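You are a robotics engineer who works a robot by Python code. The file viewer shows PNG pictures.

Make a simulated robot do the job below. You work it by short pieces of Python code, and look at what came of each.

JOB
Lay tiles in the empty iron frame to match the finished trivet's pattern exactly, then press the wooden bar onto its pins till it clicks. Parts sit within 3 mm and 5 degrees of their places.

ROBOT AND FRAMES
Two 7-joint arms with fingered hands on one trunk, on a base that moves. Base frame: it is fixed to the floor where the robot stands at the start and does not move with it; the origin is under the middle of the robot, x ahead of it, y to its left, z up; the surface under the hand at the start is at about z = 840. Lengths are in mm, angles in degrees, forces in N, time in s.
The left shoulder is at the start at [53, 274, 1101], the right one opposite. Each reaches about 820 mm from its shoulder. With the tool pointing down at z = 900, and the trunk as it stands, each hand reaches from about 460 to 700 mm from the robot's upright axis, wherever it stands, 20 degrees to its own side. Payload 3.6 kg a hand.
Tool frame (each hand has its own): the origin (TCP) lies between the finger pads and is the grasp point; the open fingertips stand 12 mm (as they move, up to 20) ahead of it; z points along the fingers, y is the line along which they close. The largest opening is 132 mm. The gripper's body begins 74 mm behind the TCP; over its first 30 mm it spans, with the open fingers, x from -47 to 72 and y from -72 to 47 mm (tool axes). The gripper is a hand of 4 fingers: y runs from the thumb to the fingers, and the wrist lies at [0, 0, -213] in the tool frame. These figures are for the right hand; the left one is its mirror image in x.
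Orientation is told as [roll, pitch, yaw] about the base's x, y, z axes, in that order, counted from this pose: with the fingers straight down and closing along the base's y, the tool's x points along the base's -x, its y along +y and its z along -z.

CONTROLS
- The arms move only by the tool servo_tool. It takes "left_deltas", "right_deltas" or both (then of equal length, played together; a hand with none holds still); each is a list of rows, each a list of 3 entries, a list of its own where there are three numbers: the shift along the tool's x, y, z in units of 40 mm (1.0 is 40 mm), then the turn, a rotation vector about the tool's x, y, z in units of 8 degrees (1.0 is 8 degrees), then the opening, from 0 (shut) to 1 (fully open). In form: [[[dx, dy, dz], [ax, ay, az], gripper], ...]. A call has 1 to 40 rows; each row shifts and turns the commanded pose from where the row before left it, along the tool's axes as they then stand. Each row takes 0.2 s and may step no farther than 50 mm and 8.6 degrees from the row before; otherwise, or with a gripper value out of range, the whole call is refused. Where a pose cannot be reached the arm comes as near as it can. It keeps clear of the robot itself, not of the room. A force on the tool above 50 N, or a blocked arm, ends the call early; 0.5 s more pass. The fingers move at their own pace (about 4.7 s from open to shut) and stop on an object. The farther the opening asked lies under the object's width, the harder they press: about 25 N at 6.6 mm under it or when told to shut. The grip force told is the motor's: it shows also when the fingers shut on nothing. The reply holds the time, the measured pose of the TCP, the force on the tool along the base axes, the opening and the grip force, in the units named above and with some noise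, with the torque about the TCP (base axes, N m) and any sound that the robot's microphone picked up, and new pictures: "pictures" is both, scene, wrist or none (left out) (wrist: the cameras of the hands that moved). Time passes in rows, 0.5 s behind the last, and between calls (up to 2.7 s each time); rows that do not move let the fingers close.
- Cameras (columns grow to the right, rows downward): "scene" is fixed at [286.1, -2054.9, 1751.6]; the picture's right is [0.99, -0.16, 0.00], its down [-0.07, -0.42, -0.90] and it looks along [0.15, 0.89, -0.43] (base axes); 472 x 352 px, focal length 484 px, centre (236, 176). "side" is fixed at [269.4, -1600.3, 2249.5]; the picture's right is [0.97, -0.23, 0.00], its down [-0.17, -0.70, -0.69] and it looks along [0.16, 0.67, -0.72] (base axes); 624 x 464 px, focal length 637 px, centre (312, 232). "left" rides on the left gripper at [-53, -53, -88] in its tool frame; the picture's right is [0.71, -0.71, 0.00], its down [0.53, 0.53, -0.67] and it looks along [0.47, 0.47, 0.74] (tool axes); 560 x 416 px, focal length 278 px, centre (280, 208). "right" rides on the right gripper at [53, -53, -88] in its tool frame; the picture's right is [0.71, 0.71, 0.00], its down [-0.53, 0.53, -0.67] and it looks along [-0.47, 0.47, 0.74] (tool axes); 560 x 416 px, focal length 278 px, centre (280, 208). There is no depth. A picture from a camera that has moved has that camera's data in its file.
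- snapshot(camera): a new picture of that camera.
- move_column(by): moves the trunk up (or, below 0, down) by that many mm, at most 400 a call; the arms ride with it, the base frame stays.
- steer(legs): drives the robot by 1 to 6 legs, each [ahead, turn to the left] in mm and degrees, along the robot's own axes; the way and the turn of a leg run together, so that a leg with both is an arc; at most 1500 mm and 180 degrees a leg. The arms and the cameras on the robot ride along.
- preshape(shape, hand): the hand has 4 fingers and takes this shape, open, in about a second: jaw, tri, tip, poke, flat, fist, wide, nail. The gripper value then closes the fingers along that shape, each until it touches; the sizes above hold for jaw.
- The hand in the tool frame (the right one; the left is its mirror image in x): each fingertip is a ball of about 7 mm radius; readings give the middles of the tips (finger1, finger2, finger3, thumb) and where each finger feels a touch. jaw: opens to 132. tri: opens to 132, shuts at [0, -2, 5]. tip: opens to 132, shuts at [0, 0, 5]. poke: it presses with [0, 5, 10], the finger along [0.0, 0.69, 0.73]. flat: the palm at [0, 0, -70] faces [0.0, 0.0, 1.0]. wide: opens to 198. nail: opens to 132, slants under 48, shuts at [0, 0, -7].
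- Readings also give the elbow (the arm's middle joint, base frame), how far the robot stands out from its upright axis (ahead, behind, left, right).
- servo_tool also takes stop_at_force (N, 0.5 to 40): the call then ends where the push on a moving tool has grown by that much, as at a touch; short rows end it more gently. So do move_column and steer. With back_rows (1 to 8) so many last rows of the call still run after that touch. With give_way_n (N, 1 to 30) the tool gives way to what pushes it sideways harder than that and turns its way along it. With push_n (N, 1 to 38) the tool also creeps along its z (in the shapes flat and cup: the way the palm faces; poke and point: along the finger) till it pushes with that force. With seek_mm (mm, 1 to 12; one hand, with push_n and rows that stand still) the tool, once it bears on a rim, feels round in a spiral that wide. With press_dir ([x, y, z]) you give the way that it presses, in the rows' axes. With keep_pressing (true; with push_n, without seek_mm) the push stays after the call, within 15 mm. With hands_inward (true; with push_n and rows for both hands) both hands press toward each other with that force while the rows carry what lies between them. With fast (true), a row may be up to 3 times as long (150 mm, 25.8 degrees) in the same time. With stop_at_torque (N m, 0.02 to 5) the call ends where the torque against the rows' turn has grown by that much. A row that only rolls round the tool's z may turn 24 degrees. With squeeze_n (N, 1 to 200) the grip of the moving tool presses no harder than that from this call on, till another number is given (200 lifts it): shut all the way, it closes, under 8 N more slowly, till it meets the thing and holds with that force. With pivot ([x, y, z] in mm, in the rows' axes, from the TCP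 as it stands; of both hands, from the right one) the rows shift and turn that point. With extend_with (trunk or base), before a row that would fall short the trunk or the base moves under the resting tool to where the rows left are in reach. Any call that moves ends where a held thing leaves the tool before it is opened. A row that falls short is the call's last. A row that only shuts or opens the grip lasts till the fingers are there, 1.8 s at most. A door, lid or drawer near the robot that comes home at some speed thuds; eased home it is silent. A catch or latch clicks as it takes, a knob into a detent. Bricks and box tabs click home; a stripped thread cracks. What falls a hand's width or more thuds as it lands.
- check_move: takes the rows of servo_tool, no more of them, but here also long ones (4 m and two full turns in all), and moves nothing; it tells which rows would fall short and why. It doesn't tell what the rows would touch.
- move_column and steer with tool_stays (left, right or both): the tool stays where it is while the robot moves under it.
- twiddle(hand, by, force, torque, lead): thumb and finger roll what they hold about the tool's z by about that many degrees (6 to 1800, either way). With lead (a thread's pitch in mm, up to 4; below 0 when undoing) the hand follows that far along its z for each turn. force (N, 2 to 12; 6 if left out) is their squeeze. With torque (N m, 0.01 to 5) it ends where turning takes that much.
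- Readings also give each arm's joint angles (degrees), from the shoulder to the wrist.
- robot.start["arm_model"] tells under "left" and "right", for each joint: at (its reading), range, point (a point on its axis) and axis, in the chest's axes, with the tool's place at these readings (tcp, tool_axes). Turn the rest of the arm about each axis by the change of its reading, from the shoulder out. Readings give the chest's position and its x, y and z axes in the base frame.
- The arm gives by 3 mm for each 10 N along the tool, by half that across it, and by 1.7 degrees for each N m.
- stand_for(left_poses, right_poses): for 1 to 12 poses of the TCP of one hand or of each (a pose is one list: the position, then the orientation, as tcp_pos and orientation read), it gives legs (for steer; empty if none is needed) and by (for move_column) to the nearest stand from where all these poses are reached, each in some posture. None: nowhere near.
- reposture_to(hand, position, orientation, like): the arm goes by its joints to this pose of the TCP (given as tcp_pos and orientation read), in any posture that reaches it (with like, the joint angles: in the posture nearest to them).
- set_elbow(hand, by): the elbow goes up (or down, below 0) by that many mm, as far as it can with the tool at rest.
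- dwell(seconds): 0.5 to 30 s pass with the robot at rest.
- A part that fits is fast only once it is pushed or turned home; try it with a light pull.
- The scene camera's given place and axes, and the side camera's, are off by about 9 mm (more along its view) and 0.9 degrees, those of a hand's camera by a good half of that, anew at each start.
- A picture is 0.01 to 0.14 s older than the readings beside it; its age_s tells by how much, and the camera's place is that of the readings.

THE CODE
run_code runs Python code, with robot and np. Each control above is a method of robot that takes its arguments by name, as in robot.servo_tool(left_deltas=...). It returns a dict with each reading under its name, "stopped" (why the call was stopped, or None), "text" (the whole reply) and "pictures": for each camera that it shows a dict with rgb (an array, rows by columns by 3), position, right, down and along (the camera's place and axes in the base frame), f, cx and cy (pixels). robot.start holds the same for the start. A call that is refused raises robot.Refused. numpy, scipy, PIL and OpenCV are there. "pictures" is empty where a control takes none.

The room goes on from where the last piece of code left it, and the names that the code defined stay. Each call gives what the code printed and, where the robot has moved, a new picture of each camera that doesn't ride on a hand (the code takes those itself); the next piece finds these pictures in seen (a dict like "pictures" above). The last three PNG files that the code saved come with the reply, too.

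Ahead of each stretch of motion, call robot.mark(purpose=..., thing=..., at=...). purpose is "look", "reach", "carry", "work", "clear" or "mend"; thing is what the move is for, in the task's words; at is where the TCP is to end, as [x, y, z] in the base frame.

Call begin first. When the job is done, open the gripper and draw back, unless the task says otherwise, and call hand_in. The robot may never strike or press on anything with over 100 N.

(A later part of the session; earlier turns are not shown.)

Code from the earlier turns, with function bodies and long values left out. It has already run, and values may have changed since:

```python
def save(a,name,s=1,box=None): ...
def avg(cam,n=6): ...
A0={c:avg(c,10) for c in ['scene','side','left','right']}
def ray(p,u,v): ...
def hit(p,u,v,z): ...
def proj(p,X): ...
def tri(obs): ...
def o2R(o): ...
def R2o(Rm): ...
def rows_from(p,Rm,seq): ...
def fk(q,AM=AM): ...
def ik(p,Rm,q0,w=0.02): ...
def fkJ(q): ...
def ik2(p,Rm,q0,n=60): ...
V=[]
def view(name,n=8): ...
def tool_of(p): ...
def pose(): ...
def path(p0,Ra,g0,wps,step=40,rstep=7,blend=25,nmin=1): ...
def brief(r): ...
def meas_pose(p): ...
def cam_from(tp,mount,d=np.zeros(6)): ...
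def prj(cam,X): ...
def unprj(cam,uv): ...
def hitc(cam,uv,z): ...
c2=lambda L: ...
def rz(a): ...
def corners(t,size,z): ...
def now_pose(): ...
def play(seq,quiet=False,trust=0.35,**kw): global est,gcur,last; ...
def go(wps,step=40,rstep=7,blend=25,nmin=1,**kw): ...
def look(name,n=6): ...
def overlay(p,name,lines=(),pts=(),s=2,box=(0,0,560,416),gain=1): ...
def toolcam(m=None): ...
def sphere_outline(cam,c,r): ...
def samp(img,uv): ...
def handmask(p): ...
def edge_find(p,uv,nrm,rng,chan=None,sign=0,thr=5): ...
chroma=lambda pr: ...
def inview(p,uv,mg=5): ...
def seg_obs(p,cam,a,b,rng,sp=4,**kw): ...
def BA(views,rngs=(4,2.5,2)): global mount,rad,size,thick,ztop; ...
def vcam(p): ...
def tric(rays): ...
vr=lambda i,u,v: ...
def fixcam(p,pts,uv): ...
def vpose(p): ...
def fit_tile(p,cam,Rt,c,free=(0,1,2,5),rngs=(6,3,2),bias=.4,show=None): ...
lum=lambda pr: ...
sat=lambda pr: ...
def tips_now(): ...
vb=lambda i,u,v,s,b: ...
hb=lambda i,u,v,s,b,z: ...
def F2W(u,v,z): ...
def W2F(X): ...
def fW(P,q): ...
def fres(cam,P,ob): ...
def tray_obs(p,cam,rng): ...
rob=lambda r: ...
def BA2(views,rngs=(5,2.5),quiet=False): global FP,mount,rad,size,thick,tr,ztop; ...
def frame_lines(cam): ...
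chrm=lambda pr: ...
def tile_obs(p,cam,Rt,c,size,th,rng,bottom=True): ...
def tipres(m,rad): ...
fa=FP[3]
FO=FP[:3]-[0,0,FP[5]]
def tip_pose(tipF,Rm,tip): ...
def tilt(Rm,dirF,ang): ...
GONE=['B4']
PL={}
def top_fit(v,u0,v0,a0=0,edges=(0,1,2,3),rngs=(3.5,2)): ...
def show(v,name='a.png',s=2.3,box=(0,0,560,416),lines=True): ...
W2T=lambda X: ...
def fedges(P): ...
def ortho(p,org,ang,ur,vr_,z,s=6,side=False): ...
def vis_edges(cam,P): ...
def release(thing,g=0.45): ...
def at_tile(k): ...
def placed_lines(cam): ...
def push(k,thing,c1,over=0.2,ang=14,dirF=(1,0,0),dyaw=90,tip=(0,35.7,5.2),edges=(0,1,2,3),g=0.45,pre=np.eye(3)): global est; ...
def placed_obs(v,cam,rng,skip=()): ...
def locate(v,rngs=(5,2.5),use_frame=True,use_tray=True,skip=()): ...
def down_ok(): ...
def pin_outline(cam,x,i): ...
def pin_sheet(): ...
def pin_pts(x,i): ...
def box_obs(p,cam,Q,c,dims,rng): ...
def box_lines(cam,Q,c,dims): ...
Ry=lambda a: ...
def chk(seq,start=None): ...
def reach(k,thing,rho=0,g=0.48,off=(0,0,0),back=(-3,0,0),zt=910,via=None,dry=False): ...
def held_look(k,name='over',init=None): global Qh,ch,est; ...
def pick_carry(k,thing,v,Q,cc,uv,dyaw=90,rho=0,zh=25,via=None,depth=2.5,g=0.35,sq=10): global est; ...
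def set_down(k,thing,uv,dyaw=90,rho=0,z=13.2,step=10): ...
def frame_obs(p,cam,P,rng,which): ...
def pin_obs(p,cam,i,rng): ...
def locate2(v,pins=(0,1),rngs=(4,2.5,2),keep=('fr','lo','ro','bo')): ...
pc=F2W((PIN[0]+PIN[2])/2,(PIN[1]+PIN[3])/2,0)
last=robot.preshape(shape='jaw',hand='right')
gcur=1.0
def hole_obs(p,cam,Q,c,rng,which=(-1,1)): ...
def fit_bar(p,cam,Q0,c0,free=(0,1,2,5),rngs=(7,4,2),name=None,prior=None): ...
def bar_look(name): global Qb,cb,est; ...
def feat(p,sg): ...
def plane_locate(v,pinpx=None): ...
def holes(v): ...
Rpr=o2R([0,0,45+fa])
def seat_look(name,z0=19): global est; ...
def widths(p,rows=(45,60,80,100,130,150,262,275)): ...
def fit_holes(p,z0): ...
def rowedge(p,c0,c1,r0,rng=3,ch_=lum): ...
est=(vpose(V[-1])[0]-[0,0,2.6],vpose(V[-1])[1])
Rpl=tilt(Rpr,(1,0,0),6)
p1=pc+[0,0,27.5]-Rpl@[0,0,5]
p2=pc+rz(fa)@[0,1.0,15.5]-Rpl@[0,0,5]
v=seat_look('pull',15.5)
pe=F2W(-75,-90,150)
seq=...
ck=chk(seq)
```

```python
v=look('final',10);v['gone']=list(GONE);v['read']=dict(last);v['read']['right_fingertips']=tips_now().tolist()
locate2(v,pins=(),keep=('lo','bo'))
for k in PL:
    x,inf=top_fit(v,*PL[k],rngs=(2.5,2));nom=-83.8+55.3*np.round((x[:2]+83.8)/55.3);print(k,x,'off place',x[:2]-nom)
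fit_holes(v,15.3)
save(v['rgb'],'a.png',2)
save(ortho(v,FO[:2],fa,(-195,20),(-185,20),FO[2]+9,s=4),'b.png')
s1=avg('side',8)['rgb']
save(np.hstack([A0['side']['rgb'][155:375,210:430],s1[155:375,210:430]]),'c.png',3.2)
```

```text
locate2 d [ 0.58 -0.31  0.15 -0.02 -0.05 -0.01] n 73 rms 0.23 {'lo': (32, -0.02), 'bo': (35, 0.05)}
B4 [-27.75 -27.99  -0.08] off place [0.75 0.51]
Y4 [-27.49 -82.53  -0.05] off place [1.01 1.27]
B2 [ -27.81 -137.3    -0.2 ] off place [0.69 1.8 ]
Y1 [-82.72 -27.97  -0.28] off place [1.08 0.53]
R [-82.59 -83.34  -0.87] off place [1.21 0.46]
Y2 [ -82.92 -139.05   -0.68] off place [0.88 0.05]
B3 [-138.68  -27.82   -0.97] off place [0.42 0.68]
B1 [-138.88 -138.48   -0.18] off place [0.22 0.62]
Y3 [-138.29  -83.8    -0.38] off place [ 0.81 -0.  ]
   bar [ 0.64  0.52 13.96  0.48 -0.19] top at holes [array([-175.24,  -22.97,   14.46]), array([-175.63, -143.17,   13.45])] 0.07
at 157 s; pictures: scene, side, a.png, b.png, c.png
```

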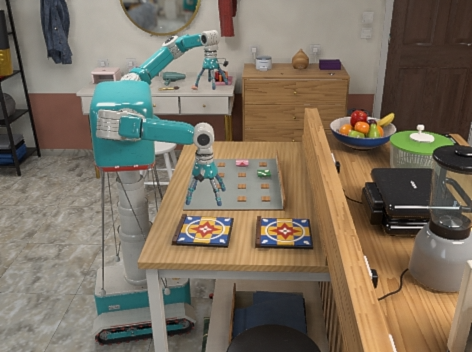

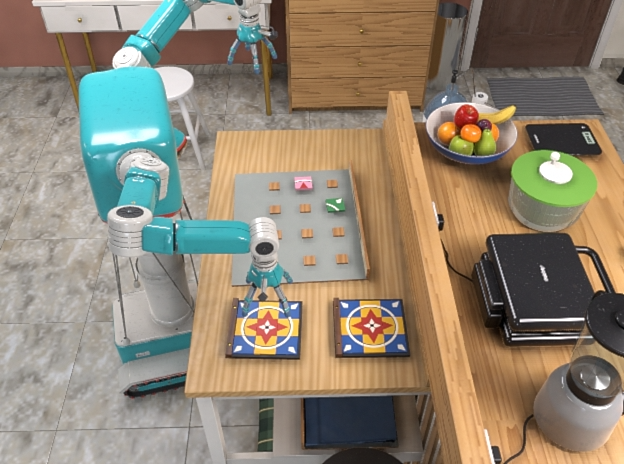

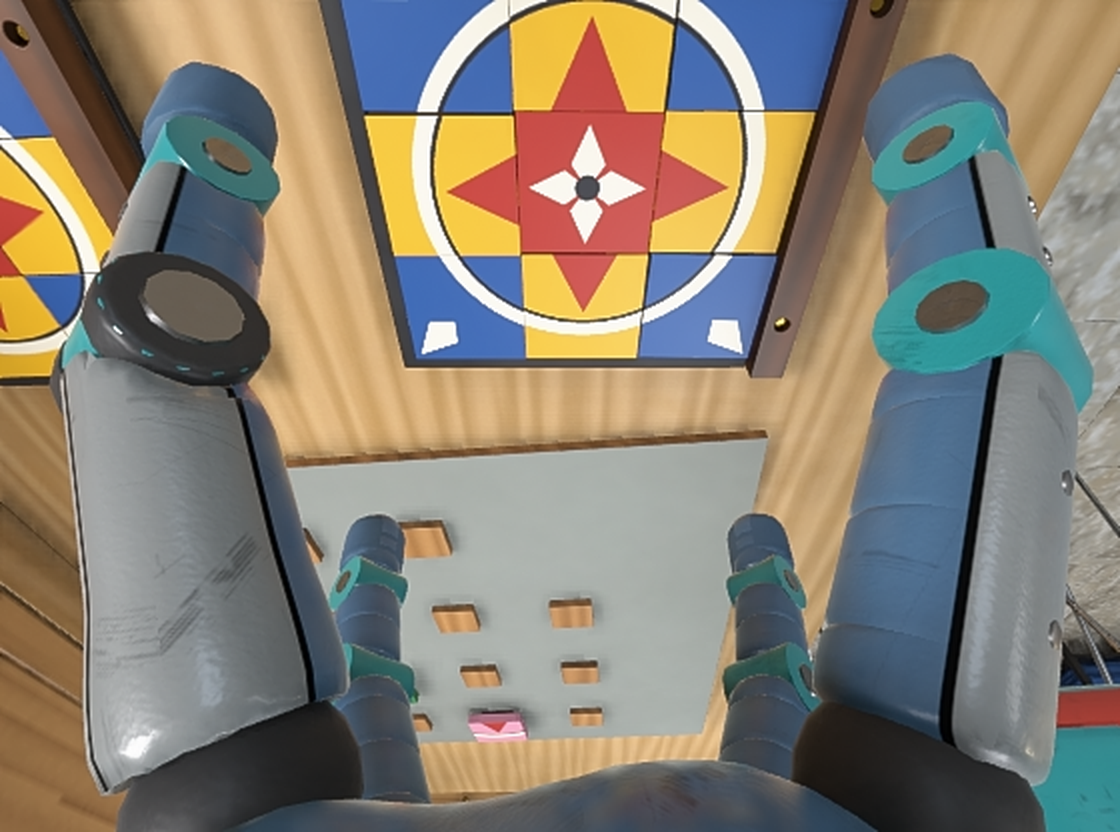

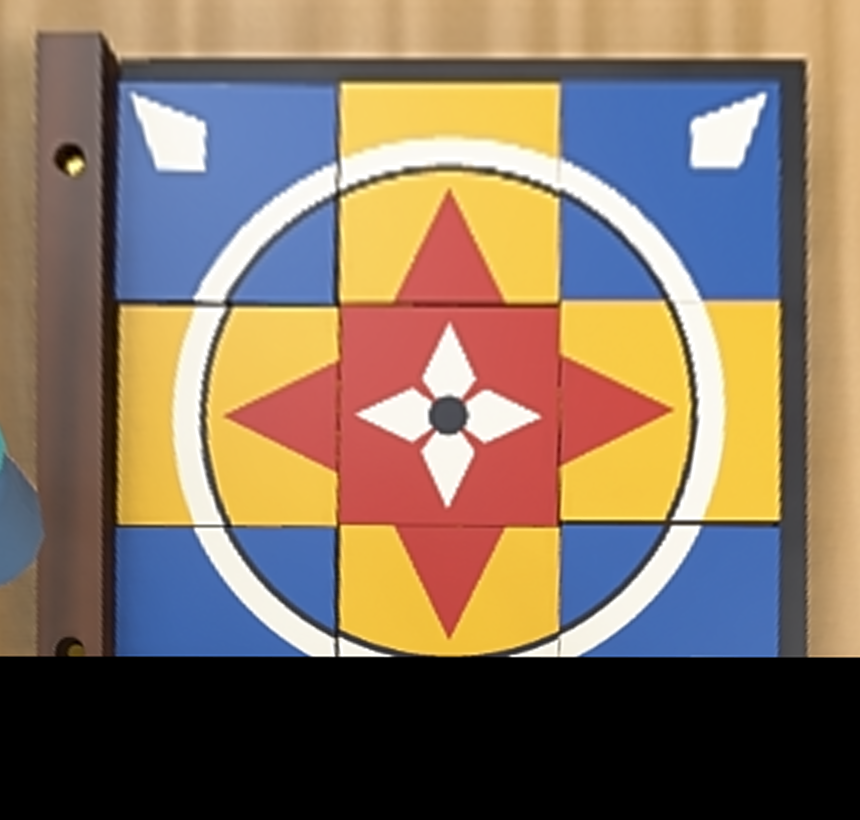

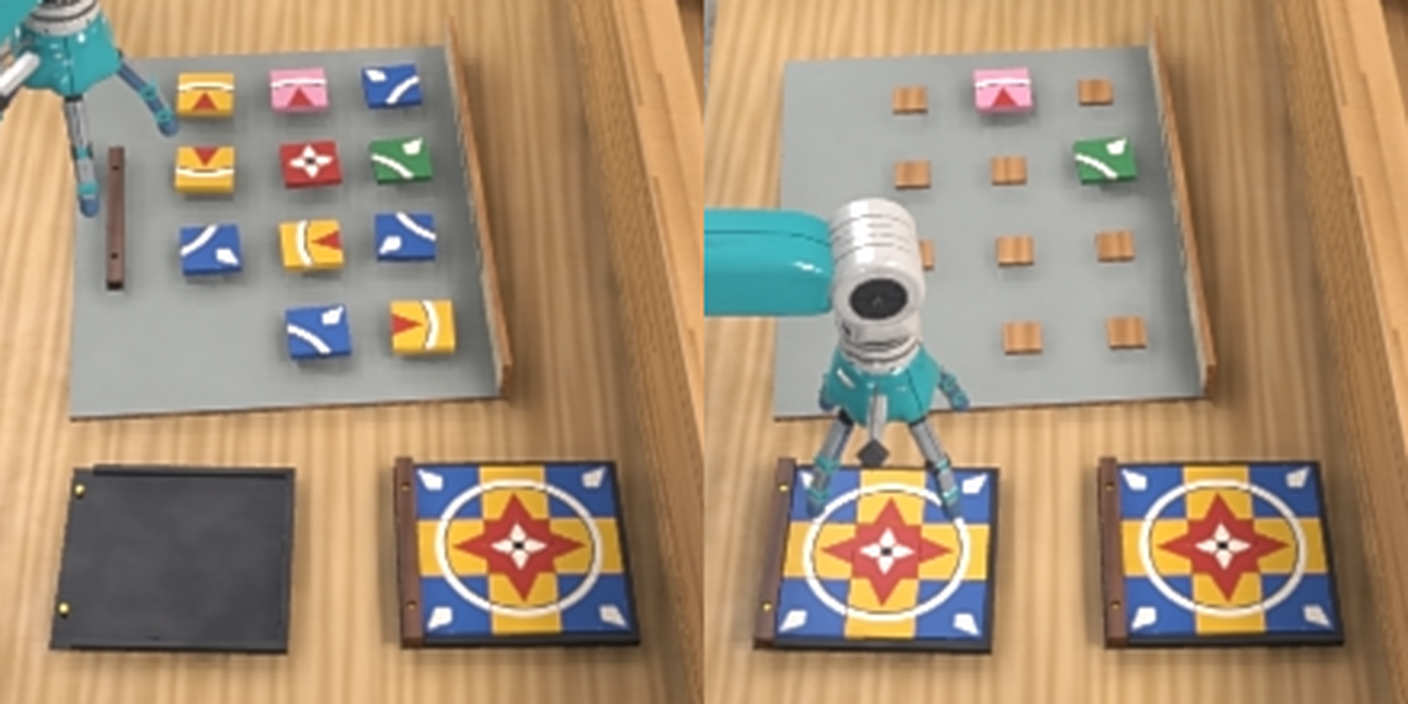

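Request:
hand_in()

```text
Handed in.
```

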